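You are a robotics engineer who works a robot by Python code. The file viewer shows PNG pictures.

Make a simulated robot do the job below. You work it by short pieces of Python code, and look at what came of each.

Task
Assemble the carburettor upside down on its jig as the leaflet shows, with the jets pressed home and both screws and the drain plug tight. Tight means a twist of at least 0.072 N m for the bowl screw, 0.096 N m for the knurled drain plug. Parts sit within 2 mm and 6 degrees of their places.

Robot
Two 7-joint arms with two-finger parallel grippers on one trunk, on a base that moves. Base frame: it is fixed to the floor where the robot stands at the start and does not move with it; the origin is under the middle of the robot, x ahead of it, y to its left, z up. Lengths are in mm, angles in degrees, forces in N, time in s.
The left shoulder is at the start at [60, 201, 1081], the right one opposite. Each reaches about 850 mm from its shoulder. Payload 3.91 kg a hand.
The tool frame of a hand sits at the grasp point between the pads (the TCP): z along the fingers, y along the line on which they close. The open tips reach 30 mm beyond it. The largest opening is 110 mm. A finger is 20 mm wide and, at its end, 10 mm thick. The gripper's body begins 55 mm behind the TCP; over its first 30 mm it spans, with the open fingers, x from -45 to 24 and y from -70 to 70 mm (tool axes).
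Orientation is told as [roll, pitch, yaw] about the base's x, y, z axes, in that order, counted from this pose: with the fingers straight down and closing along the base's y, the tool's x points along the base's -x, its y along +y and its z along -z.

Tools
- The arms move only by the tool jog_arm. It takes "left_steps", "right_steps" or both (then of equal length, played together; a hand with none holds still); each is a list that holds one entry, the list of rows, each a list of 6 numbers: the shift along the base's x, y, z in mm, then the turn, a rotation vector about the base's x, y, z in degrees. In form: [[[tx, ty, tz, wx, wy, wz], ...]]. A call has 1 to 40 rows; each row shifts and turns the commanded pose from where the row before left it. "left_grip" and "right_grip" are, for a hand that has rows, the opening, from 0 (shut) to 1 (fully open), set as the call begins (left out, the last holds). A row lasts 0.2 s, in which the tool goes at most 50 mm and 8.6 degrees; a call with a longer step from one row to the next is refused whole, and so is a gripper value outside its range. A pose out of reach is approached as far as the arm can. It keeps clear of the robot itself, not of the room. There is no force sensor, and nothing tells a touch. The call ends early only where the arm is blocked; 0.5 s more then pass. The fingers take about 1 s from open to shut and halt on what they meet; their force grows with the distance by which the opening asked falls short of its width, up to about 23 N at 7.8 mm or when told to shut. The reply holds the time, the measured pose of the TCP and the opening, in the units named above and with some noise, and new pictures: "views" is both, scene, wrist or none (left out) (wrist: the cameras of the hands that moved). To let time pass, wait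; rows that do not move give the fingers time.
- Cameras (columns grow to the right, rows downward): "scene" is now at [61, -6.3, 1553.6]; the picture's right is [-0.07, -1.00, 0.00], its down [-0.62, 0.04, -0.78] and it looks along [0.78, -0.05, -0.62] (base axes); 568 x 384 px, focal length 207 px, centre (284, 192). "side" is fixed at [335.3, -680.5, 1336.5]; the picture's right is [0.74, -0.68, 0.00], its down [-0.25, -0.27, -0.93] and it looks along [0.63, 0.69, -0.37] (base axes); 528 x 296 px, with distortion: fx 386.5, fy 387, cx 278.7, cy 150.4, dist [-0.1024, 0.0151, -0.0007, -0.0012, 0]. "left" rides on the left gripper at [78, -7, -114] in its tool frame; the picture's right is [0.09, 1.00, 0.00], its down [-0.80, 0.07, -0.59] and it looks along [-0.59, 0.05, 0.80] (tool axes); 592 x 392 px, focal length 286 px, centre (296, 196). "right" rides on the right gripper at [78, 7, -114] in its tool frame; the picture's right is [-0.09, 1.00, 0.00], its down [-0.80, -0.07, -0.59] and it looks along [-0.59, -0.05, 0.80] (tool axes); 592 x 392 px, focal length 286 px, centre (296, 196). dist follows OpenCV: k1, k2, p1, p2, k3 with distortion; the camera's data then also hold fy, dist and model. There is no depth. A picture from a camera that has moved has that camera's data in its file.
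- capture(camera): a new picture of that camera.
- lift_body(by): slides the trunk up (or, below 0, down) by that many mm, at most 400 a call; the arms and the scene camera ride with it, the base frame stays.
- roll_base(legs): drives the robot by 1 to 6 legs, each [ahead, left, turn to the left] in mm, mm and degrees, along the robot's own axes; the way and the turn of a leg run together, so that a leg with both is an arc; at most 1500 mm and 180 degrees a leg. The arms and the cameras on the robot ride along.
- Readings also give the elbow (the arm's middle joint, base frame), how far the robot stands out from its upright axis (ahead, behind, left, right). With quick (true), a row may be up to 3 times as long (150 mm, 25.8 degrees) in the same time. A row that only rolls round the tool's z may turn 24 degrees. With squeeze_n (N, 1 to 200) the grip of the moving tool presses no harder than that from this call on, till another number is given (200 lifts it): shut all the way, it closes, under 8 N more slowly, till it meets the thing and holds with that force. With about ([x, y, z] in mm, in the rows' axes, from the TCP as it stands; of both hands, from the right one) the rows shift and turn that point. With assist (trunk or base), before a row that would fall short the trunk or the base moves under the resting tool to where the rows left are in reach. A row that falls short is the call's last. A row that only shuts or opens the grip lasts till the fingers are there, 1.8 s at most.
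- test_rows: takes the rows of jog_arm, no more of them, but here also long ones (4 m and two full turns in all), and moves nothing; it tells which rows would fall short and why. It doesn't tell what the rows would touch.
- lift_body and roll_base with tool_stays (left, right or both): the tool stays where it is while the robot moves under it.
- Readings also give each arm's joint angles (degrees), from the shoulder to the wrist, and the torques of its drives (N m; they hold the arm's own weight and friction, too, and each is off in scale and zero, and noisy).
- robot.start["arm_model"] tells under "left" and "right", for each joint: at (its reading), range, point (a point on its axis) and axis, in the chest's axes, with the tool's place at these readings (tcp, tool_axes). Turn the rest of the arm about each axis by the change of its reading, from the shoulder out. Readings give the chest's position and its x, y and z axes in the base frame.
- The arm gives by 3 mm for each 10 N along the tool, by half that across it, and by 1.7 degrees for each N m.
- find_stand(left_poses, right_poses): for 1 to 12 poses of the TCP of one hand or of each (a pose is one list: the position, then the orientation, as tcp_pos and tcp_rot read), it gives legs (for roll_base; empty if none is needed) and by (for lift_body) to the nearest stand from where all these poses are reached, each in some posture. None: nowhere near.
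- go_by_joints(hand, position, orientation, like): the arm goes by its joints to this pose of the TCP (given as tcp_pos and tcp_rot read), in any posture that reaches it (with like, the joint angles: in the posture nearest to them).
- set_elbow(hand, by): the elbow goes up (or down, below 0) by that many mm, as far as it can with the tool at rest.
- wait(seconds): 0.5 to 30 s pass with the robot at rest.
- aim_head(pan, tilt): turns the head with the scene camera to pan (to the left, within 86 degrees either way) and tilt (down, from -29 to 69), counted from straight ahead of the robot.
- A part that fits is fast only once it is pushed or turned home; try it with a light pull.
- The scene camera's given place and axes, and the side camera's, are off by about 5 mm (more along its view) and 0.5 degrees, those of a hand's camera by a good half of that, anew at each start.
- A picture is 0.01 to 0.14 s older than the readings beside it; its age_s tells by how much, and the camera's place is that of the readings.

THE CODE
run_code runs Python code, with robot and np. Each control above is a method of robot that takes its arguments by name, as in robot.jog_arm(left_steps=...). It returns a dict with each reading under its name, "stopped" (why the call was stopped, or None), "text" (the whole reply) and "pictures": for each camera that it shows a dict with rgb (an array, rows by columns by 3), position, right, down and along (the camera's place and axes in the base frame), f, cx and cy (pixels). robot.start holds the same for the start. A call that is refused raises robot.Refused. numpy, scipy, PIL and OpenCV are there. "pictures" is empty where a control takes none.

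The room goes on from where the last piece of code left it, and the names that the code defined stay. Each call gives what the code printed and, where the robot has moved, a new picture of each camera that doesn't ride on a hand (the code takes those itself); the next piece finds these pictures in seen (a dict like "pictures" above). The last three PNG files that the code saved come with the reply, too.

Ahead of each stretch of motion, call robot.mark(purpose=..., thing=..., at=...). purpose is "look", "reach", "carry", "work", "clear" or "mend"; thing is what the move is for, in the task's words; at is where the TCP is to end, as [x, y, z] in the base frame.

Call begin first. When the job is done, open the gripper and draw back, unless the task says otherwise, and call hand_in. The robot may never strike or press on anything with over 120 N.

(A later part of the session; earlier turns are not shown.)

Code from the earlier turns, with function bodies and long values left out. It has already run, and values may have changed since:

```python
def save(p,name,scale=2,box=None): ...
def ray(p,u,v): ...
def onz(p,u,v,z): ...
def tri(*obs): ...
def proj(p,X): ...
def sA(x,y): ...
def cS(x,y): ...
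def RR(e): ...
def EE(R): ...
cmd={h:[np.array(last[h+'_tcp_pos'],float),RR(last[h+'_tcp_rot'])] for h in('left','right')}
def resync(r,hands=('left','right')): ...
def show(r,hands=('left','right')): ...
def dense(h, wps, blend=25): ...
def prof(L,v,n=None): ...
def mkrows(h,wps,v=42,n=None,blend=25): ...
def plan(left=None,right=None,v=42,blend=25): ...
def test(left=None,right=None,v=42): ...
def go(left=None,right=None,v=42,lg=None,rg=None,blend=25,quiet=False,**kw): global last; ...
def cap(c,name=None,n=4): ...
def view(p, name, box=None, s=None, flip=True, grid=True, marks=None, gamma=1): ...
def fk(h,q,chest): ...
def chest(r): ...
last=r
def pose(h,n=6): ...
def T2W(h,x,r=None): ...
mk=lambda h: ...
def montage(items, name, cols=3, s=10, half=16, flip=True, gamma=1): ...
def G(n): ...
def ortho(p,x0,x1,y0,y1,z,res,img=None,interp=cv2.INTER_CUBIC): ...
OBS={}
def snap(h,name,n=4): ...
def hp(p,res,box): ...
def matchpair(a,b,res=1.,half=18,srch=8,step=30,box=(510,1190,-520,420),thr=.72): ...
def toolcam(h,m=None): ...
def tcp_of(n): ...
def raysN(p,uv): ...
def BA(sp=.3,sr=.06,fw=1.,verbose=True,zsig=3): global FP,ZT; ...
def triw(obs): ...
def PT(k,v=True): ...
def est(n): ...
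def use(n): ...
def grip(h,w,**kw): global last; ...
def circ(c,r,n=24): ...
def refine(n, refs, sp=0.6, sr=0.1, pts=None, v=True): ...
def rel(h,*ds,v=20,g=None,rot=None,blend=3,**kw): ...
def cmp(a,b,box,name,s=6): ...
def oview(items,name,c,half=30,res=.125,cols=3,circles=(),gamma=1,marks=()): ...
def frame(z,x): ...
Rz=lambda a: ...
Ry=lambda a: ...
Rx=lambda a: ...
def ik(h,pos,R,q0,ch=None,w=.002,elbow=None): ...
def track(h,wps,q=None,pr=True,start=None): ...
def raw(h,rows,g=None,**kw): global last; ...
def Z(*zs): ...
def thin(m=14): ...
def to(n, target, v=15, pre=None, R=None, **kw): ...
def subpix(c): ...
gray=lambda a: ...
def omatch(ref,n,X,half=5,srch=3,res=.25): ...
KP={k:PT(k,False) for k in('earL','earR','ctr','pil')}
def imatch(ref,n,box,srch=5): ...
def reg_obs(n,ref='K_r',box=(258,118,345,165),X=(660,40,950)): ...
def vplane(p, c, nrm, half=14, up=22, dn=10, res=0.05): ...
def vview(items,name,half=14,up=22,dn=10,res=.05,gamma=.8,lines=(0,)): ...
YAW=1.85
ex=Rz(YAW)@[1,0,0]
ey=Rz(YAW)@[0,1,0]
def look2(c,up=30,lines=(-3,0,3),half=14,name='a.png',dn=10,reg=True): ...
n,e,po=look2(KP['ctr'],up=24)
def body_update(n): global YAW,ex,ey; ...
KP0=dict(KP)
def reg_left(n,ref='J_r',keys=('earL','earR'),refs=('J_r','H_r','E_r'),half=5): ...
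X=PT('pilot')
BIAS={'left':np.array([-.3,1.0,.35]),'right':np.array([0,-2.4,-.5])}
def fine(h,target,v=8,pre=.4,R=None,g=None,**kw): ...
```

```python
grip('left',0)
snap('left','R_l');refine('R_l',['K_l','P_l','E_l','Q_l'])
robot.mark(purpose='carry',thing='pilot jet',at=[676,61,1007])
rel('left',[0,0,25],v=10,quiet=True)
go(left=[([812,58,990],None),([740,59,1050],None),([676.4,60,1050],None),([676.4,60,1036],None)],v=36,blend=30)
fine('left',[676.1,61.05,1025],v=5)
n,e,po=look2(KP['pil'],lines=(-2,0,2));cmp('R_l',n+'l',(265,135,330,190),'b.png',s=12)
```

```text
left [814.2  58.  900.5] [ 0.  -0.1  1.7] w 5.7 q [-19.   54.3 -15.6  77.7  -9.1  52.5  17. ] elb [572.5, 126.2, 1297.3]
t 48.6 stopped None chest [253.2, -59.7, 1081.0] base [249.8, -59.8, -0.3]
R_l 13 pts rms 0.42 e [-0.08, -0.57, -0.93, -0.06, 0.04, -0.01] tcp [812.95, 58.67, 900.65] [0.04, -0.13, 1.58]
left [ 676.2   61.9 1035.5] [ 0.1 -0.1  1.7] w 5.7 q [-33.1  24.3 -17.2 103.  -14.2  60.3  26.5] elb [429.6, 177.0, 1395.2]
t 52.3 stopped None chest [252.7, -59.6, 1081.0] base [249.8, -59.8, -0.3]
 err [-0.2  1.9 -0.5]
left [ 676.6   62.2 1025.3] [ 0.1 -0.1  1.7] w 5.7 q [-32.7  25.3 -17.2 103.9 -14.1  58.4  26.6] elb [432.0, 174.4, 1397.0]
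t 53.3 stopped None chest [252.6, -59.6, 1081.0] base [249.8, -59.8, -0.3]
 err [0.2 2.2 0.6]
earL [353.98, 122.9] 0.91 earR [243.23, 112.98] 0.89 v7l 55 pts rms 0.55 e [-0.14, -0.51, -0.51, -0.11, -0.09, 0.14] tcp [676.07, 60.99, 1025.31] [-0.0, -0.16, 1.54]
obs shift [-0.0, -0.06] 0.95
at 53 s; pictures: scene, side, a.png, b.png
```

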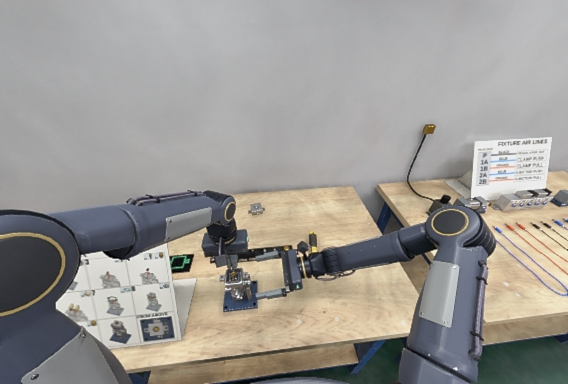

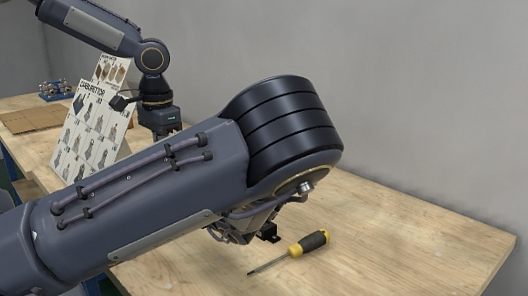

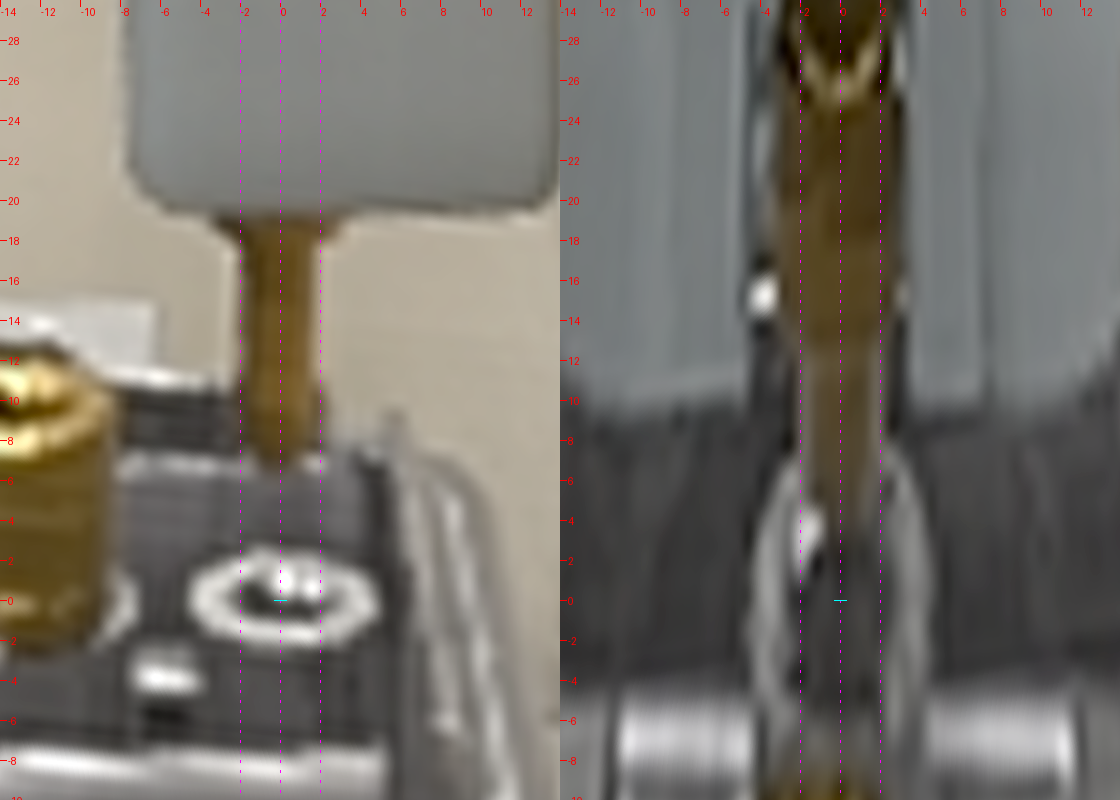

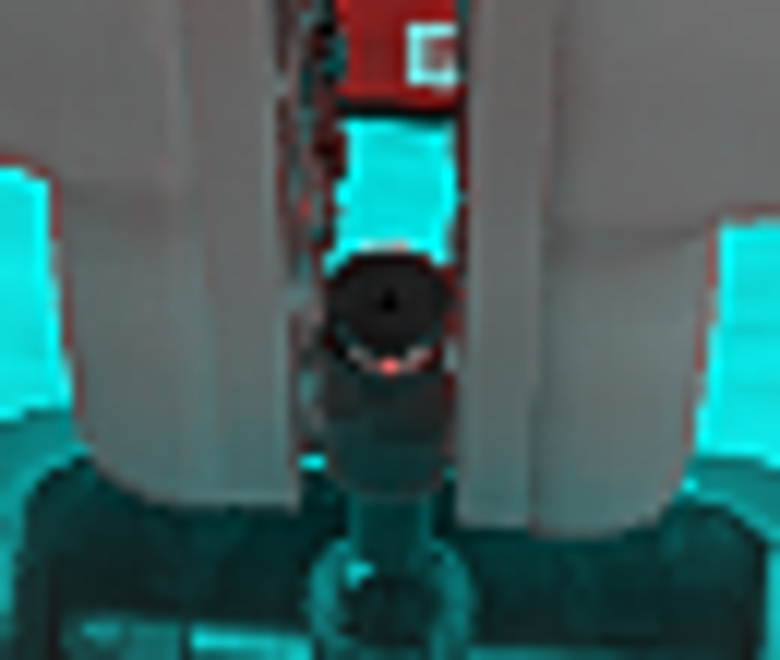

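```python
rel('left',[0.3,0,-3],[0,0,-7],v=3)
n,e,po=look2(KP['pil'],lines=(-2,0,2))
```

```text
left [ 676.5   62.1 1016.7] [ 0.  -0.1  1.7] w 5.7 q [-32.   26.2 -17.3 104.7 -14.1  56.4  26.4] elb [438.8, 170.3, 1391.3]
t 54.6 stopped None chest [252.6, -59.7, 1081.0] base [249.8, -59.8, -0.3]
 err [-0.2  2.1  2. ]
earL [356.17, 128.99] 0.93 earR [239.69, 118.84] 0.88 v8l 60 pts rms 0.67 e [-1.56, -1.49, -0.54, 0.05, -0.16, -0.02] tcp [676.5, 61.62, 1014.68] [-0.03, -0.24, 1.58]
obs shift [0.15, -0.45] 0.83
at 55 s; pictures: scene, side, a.png
```

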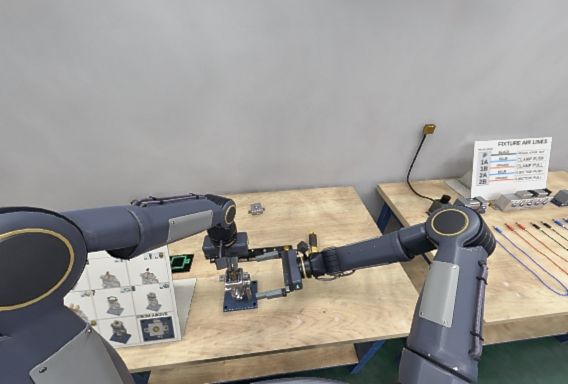

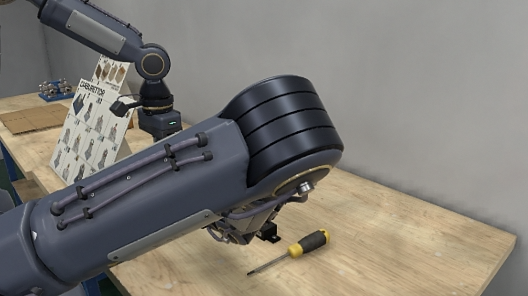

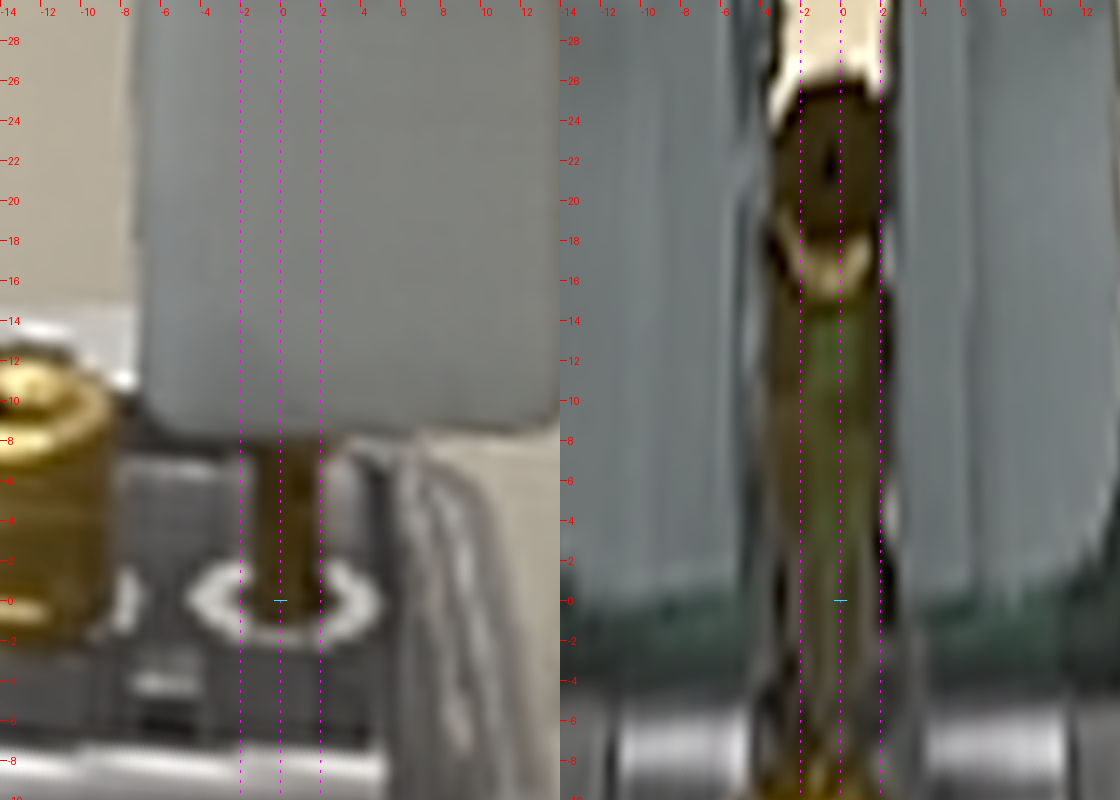

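```python
robot.mark(purpose='work',thing='pilot jet',at=[676,61,1006.5])
rel('left',[-0.1,-0.3,-14.5],v=3.5)
n,e,po=look2(KP['pil'],lines=(-2,0,2));print(last['left_joint torques']);cmp('R_l',n+'l',(265,135,330,190),'b.png',s=12)
```

```text
left [ 675.5   61.4 1005.4] [ 0.1 -0.2  1.7] w 5.8 q [-31.7  27.3 -17.3 105.3 -14.2  54.7  26.5] elb [443.0, 164.1, 1392.9]
t 56.1 stopped None chest [251.5, -59.2, 1081.1] base [249.8, -59.8, -0.3]
 err [-1.1  1.6  5.2]
earL [359.6, 136.06] 0.93 earR [237.82, 125.47] 0.88 v9l 61 pts rms 0.51 e [-0.44, -0.35, 0.52, -0.04, -0.11, -0.03] tcp [676.25, 61.09, 1005.4] [-0.03, -0.35, 1.53]
obs shift [0.54, -0.31] 0.83
[-1.95, -2.59, 0.56, -2.83, 0.14, -0.67, 0.05]
at 56 s; pictures: scene, side, a.png, b.png
```

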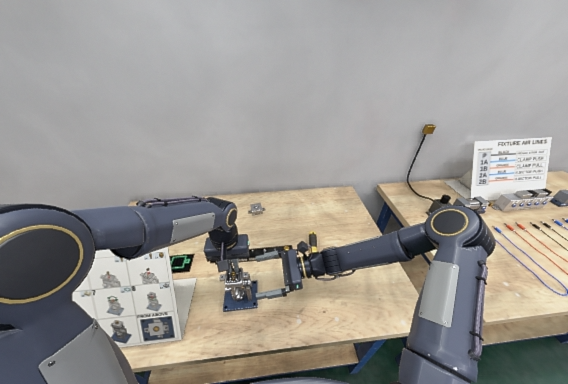

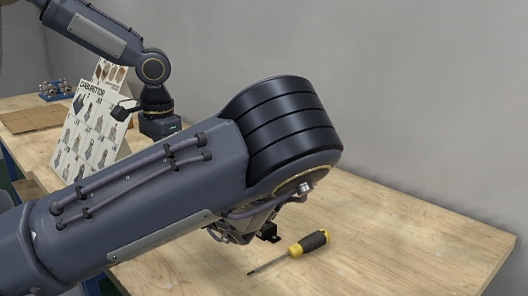

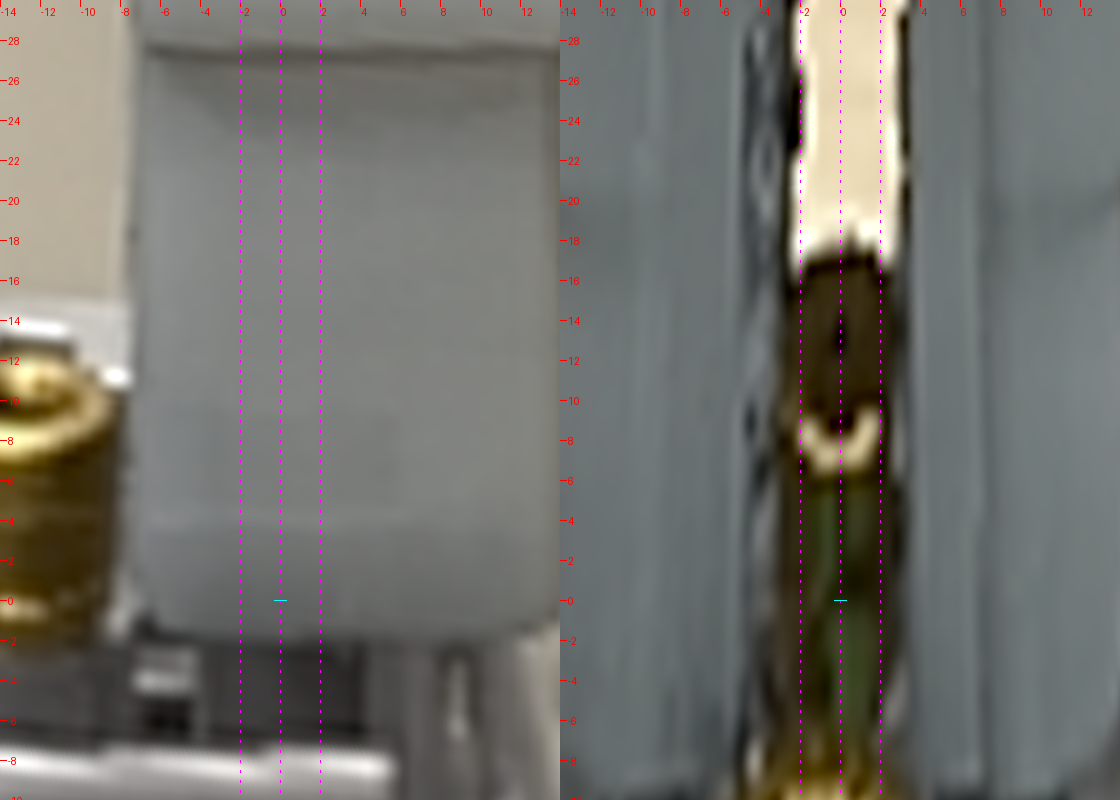

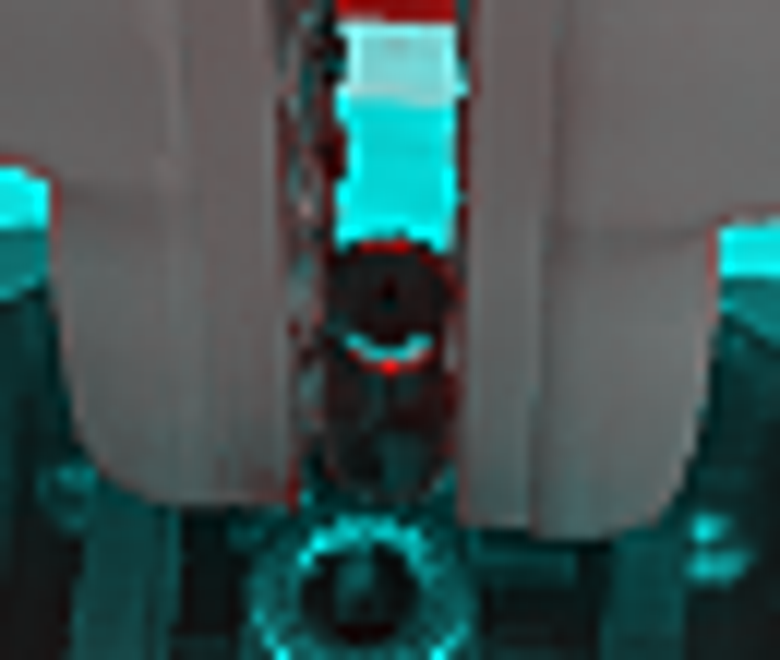

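```python
rel('left',[0,0,6.0],v=3)
n2,e,po=look2(KP['pil'],lines=(-2,0,2));print(last['left_joint torques']);refine(n2+'l',('J_r','H_r','E_r'));refine(n+'l',('J_r','H_r','E_r'))
cmp(n+'l',n2+'l',(225,90,375,190),'b.png',s=8)
```

```text
left [ 676.2   61.1 1005.8] [ 0.1 -0.2  1.7] w 5.7 q [-31.8  27.  -17.3 105.6 -14.3  54.6  26.7] elb [443.4, 168.3, 1390.9]
t 57.3 stopped None chest [253.0, -61.0, 1079.8] base [249.8, -59.8, -0.3]
 err [-0.4  1.4 -0.4]
earL [359.59, 135.72] 0.94 earR [237.76, 125.2] 0.89 v10l 61 pts rms 0.54 e [1.0, -0.61, -0.17, 0.01, 0.12, 0.04] tcp [676.42, 61.1, 1005.63] [0.01, -0.07, 1.54]
obs shift [-0.88, 0.09] 0.92
[-3.32, -6.14, 1.0, -7.59, 0.12, 0.23, 0.01]
v10l 58 pts rms 0.46 e [0.23, -0.38, -0.42, -0.02, -0.03, 0.03] tcp [675.95, 61.26, 1005.57] [-0.03, -0.22, 1.53]
v9l 59 pts rms 0.43 e [0.16, -0.52, 0.74, -0.02, 0.01, -0.02] tcp [676.61, 60.98, 1005.47] [-0.0, -0.24, 1.54]
at 57 s; pictures: scene, side, a.png, b.png
```

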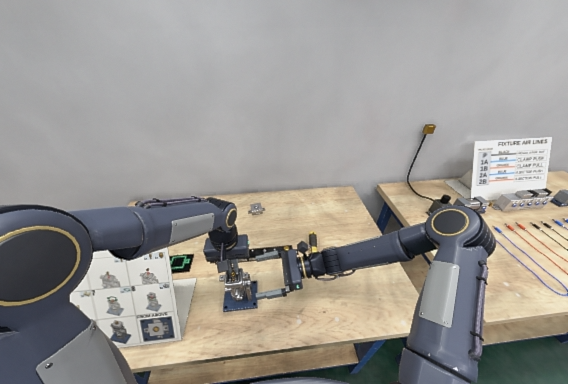

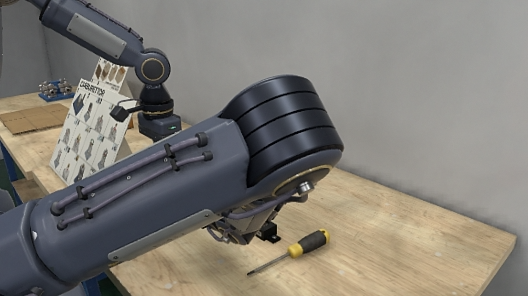

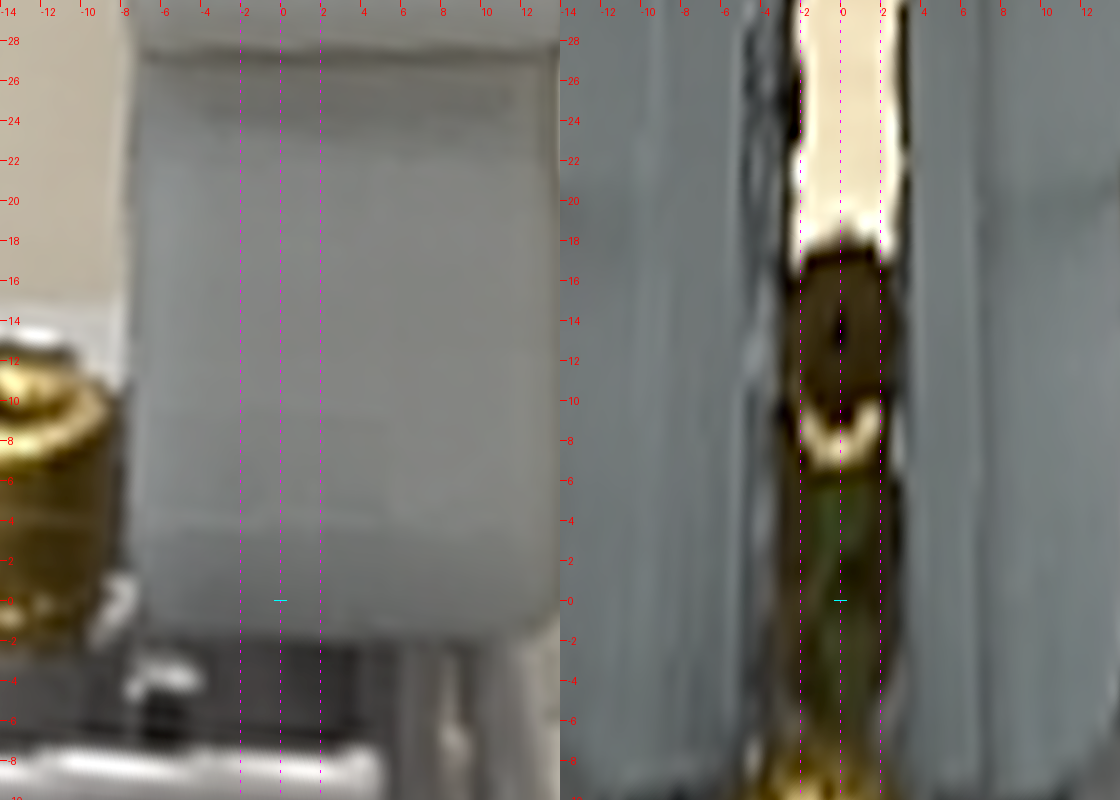

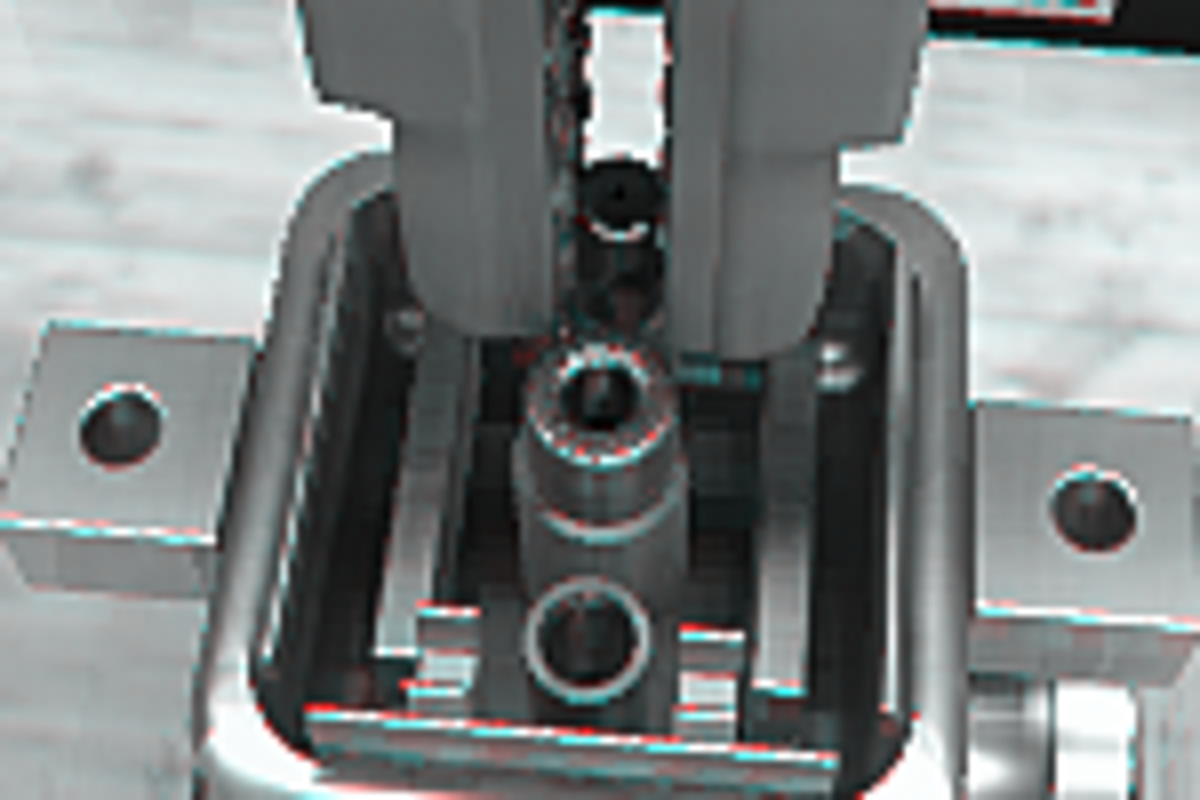

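```python
oview([('P_l',874.9),('K_l',874.9)],'c.png',PT('main'),half=7,res=.03,gamma=.7)
robot.mark(purpose='clear',thing='pilot jet',at=[676,61,1038])
raw('left',Z(-0.6,0,0,0,0,6,14,12),g=16)
n,e,po=look2(KP['ctr'],up=24,half=22);view(po,'b.png',(255,45,345,125),flip=False);body_update(n+'l');refL=n+'l';refR=n+'r'
```

```text
main [809.65, 98.64, 874.9] {'A_l': [-0.1, 0.1], 'A_r': [0.0, 0.2], 'E_l': [-0.0, -0.1], 'K_l': [0.0, 0.1], 'P_l': [0.0, -0.2]}
left [ 675.7   60.6 1038.6] [ 0.  -0.1  1.7] w 15.9 q [-33.1  24.1 -17.  102.8 -14.2  60.7  26.7] elb [425.3, 177.1, 1395.9]
t 59.6 stopped None chest [252.8, -61.0, 1079.9] base [249.8, -59.8, -0.3]
earL [350.96, 114.04] 0.9 earR [246.17, 104.68] 0.88 v11l 56 pts rms 0.57 e [0.07, -0.61, -0.75, -0.01, 0.12, -0.03] tcp [676.73, 61.01, 1038.71] [0.02, -0.04, 1.53]
obs shift [-0.72, 0.02] 0.92
ears [[659.0, 95.42, 970.19], [660.66, 26.19, 970.17]] yaw 1.38
at 60 s; pictures: scene, side, c.png, a.png, b.png
```

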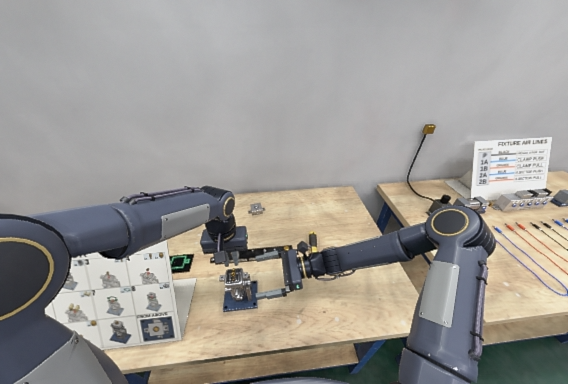

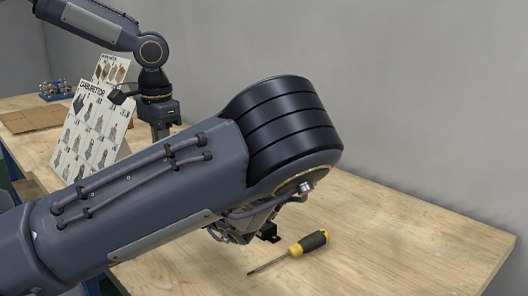

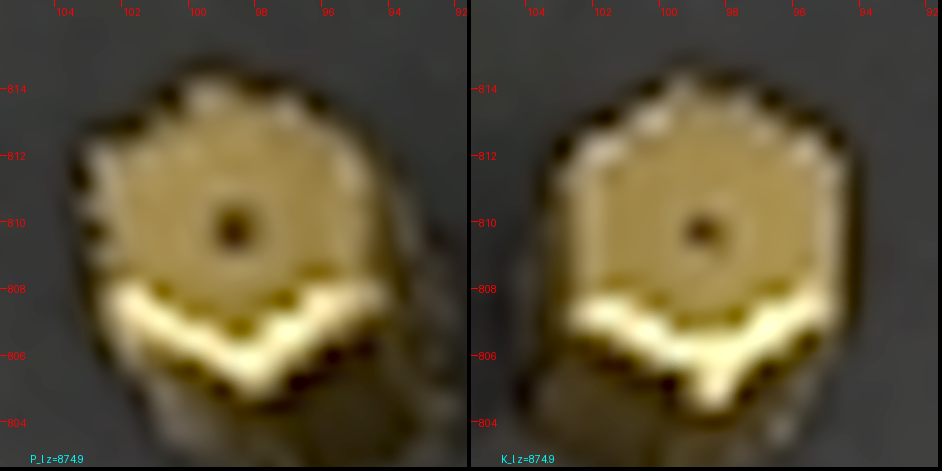

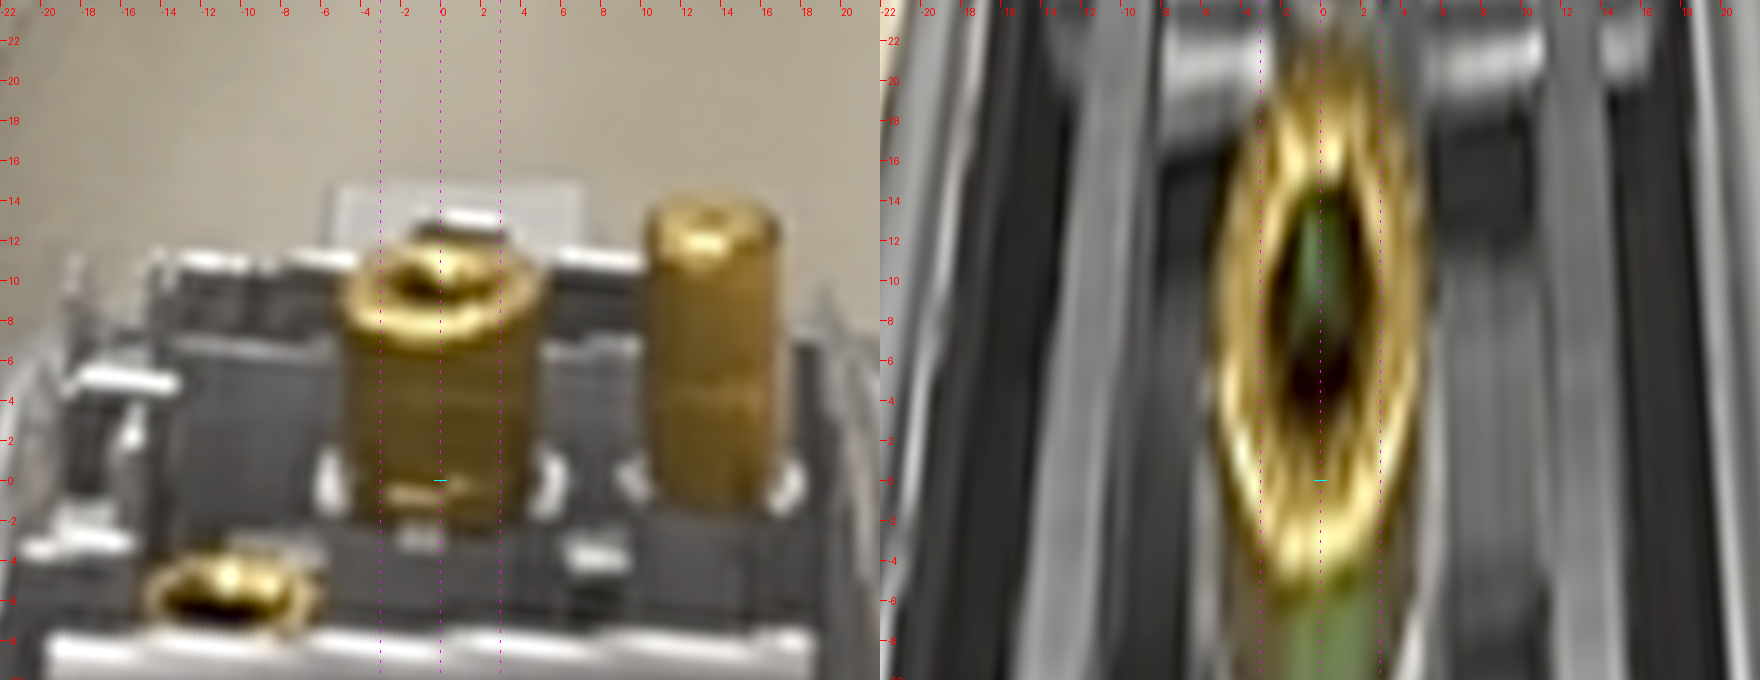

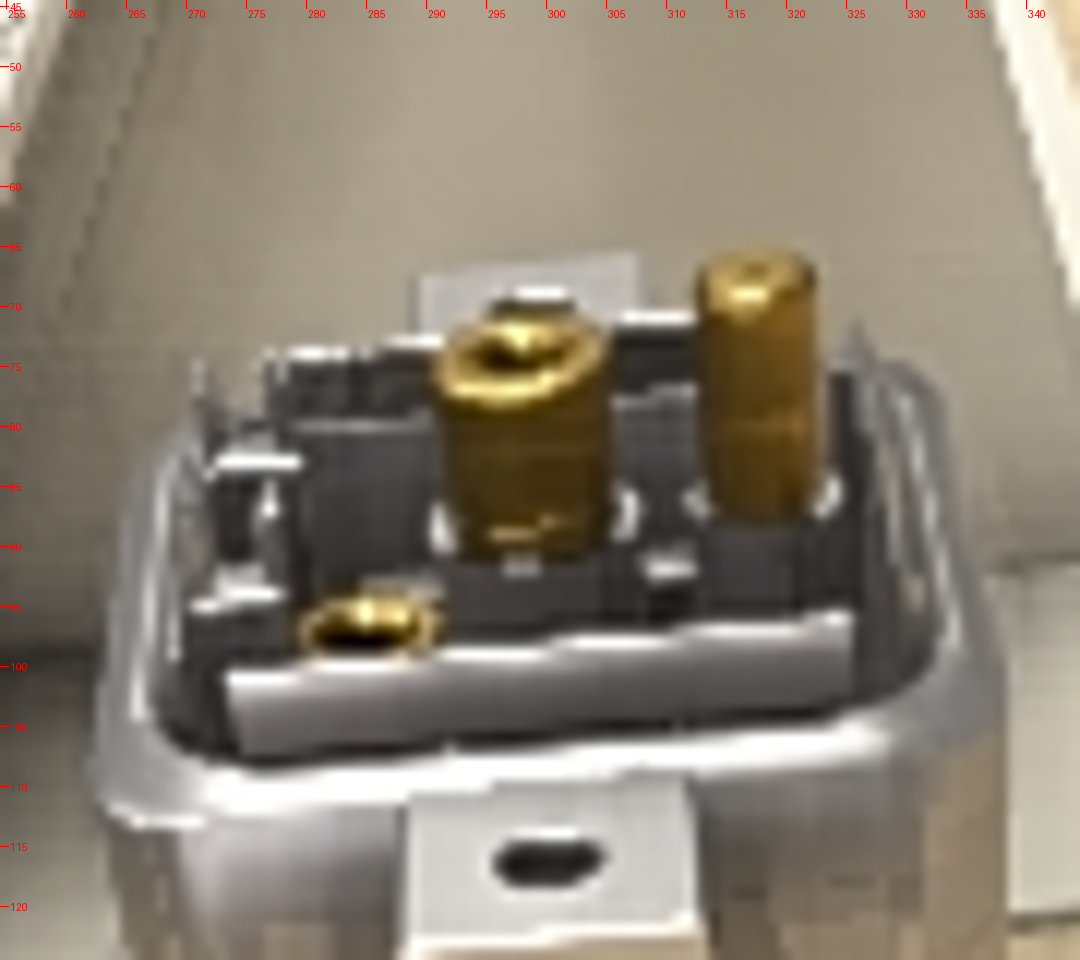

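```python
robot.mark(purpose='reach',thing='main jet',at=[809,98.7,897])
X=PT('main',False)
go(left=[([725,72,1040],None),([809,97.5,985],None),([809,97.5,912],None)],v=36,blend=35,lg=18,quiet=True)
fine('left',[X[0]-1,X[1],897.2])
snap('left','S_l');refine('S_l',['K_l','P_l','E_l','A_r'])
view(G('S_l'),'a.png',(265,125,330,190),gamma=.7,s=12,marks=[X])
```

```text
left [809.9  98.8 896.1] [0.1 0.2 1.6] w 17.7 q [-15.7  52.4 -17.   80.   -8.5  51.   12.3] elb [569.1, 145.1, 1299.7]
t 62.7 stopped None chest [252.1, -59.1, 1081.6] base [249.8, -59.8, -0.3]
 err [ 0.9  1.2 -0.8]
S_l 21 pts rms 0.57 e [1.04, -0.15, -1.38, 0.02, 0.01, 0.01] tcp [808.96, 98.24, 896.67] [0.13, 0.12, 1.64]
at 63 s; pictures: scene, side, a.png
```

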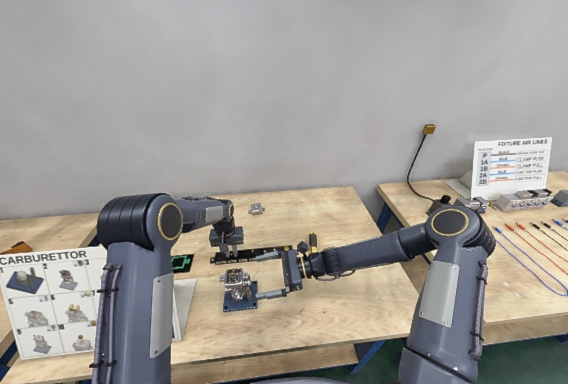

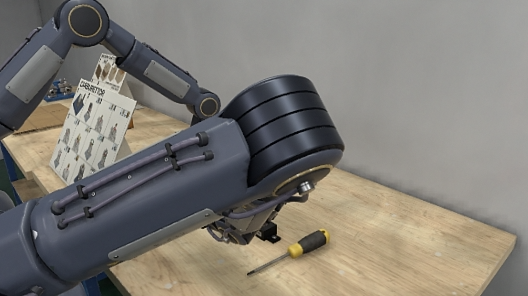

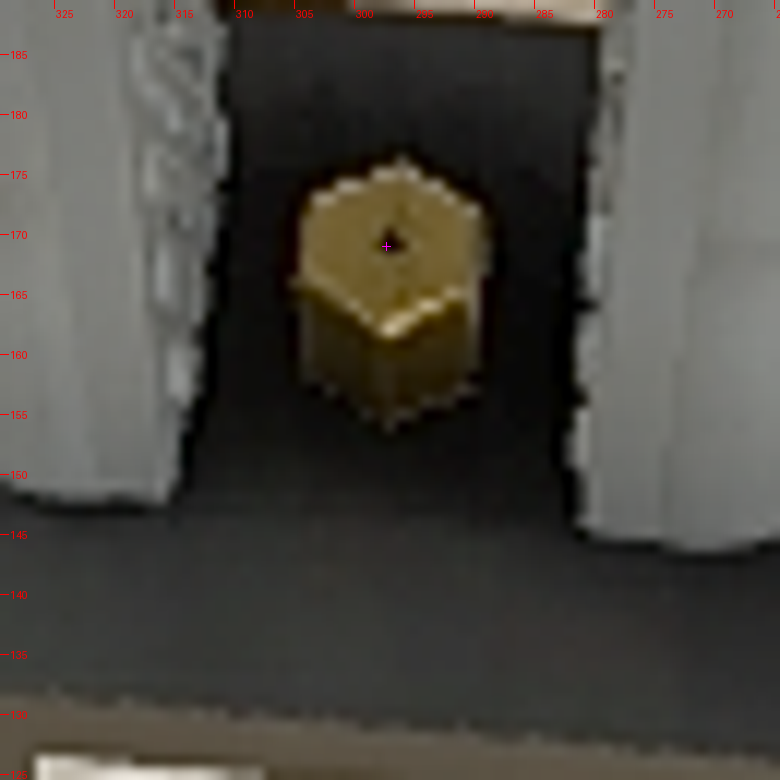

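```python
grip('left',0)
snap('left','T_l');refine('T_l',['K_l','P_l','E_l','S_l'])
robot.mark(purpose='carry',thing='main jet',at=[659.3,60.6,1013])
rel('left',[0,0,18],v=9,quiet=True)
go(left=[([806,96,990],None),([730,72,1052],None),([659.6,59.6,1052],None),([659.6,59.6,1036],None)],v=36,blend=30,quiet=True)
KP0['hold']=KP0['ctr']+[0,0,9.8];KP['hold']=KP0['hold'].copy()
fine('left',[659.2,60.6,1024],v=5)
n,e,po=look2(KP['hold'],lines=(-2,0,2),up=22,dn=14);cmp('T_l',n+'l',(265,135,330,190),'b.png',s=12)
```

```text
left [809.9  98.6 896.3] [0.1 0.3 1.6] w 8.3 q [-15.8  52.4 -17.   79.9  -8.5  51.1  12.3] elb [569.1, 145.1, 1299.7]
t 63.5 stopped None chest [252.1, -59.1, 1081.6] base [249.8, -59.8, -0.3]
T_l 21 pts rms 0.56 e [1.1, -0.09, -1.54, 0.02, 0.01, 0.02] tcp [808.99, 98.04, 896.83] [0.15, 0.18, 1.64]
left [ 660.5   59.8 1023.2] [0.1 0.3 1.6] w 8.3 q [-34.4  23.6 -18.  107.2 -14.3  57.3  27.8] elb [421.9, 177.6, 1399.3]
t 68.0 stopped None chest [253.1, -59.2, 1081.7] base [249.8, -59.8, -0.3]
 err [ 1.   0.2 -0.4]
earL [349.5, 147.86] 0.94 earR [243.64, 138.94] 0.95 v12l 56 pts rms 0.75 e [0.69, -0.64, 0.86, -0.02, 0.08, -0.02] tcp [660.01, 60.3, 1023.32] [0.07, 0.33, 1.57]
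obs shift [-0.8, -0.02] 0.86
at 68 s; pictures: scene, side, a.png, b.png
```

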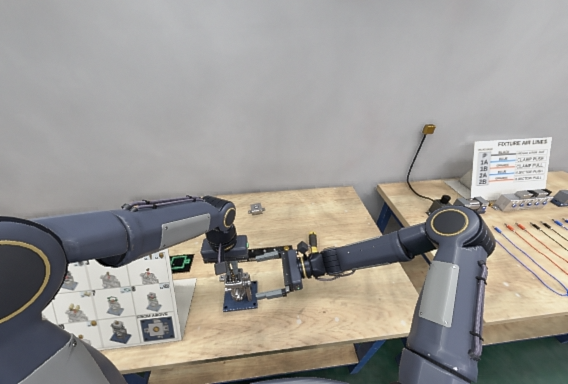

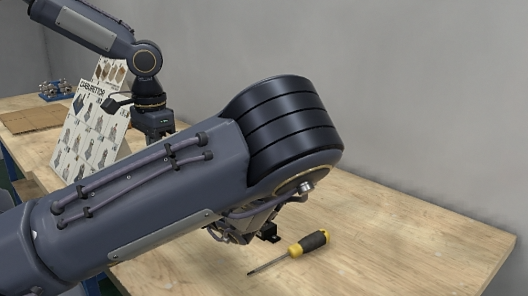

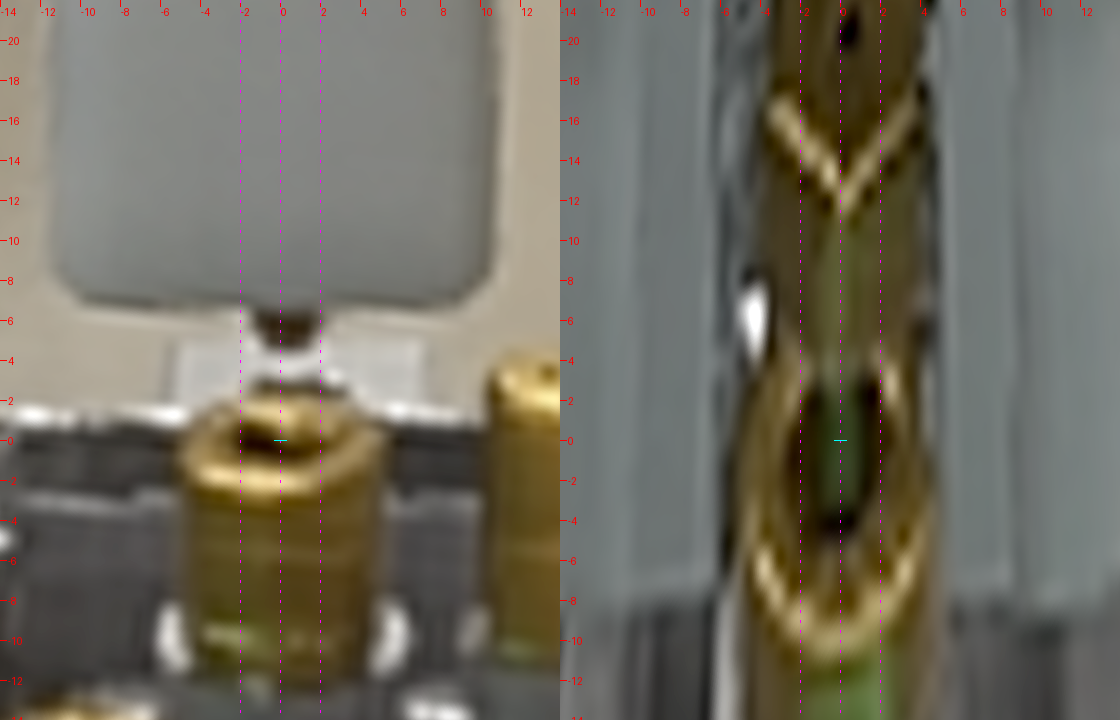

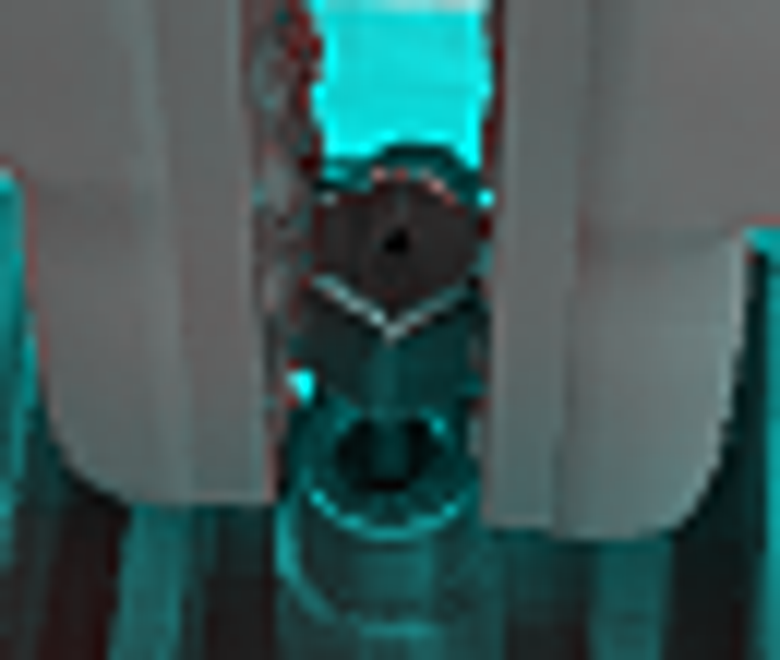

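```python
rel('left',[-0.2,0.35,-2],[0,0,-6],v=2.5)
n,e,po=look2(KP['hold'],lines=(-2,0,2),up=22,dn=14);cmp('T_l',n+'l',(265,135,330,190),'b.png',s=12)
```

```text
left [ 658.9   60.6 1015. ] [0.1 0.3 1.6] w 8.3 q [-34.   24.3 -18.1 108.  -14.4  55.8  27.8] elb [428.7, 173.0, 1397.1]
t 69.3 stopped None chest [253.1, -59.2, 1081.7] base [249.8, -59.8, -0.3]
 err [-0.4  0.6 -0.6]
earL [350.64, 154.18] 0.95 earR [241.15, 145.17] 0.94 v13l 60 pts rms 0.64 e [0.56, -0.92, 0.03, -0.17, 0.2, -0.01] tcp [659.42, 60.73, 1015.51] [0.02, 0.31, 1.57]
obs shift [-0.83, -0.02] 0.86
at 69 s; pictures: scene, side, a.png, b.png
```

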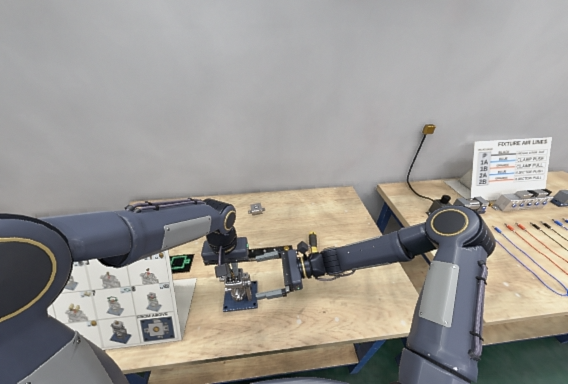

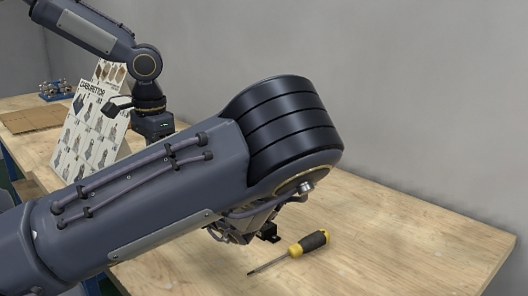

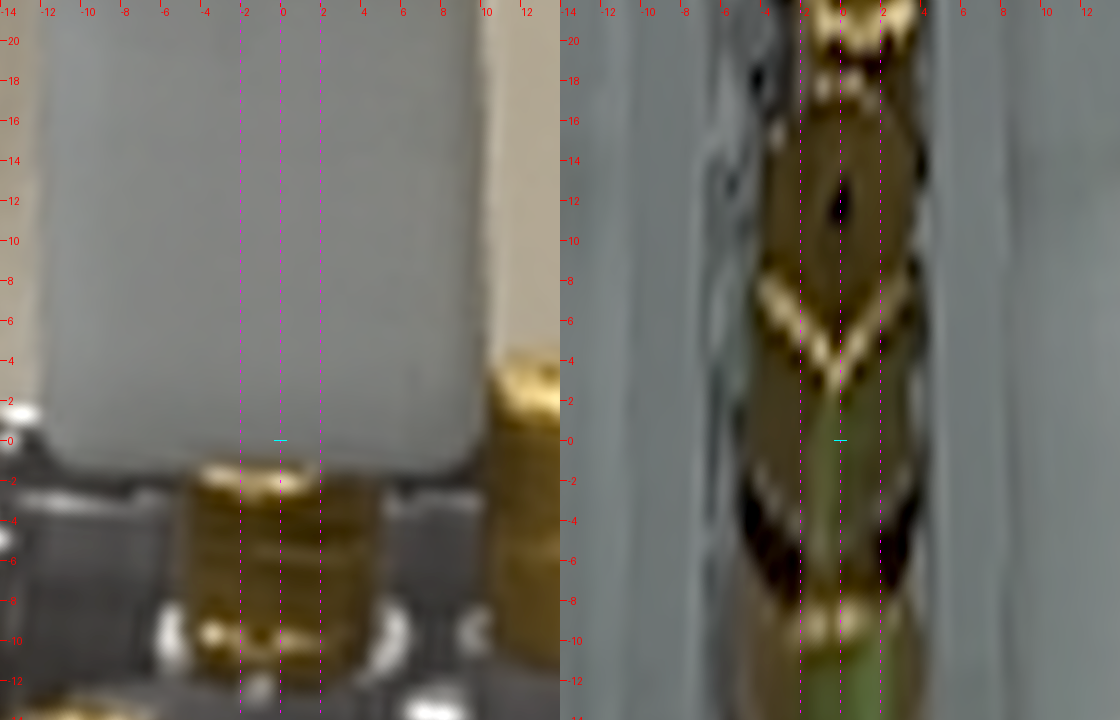

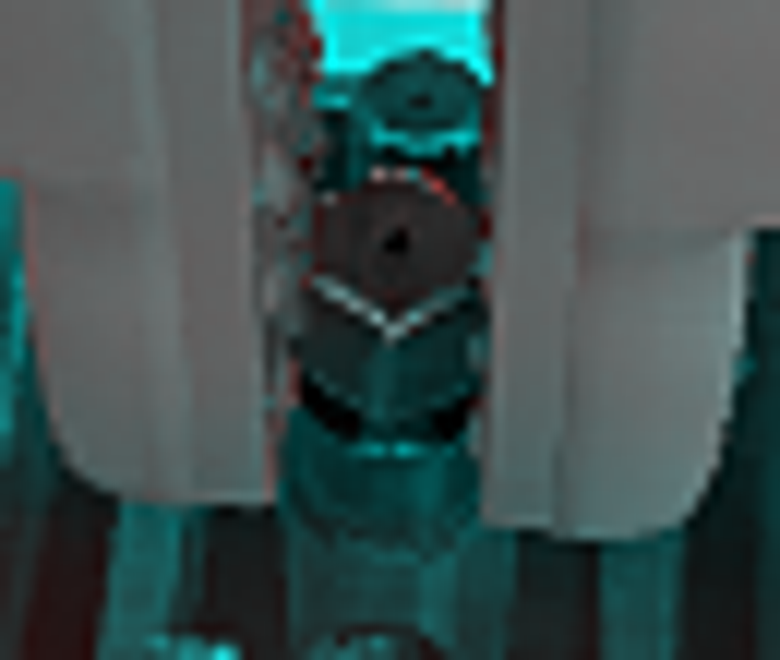

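```python
robot.mark(purpose='work',thing='main jet',at=[659.4,60.6,1012.7])
rel('left',[0,0,-8.3],v=2.5)
n,e,po=look2(KP['hold'],lines=(-2,0,2),up=22,dn=14);print(last['left_joint torques']);cmp('T_l',n+'l',(265,135,330,190),'b.png',s=12)
```

```text
left [ 660.7   60.  1013.4] [0.1 0.  1.6] w 8.3 q [-33.8  24.6 -18.1 108.2 -14.4  55.1  27.8] elb [429.0, 172.1, 1395.8]
t 70.4 stopped None chest [251.5, -59.7, 1081.6] base [249.8, -59.8, -0.3]
 err [1.4 0.  6. ]
earL [351.49, 155.91] 0.94 earR [240.79, 146.58] 0.94 v14l 61 pts rms 0.59 e [-0.2, -0.84, 0.45, -0.08, 0.13, 0.01] tcp [659.5, 60.61, 1012.93] [0.01, 0.09, 1.57]
obs shift [-0.26, -0.03] 0.86
[-1.68, -2.67, 0.66, -3.82, 0.14, -0.49, 0.02]
at 70 s; pictures: scene, side, a.png, b.png
```

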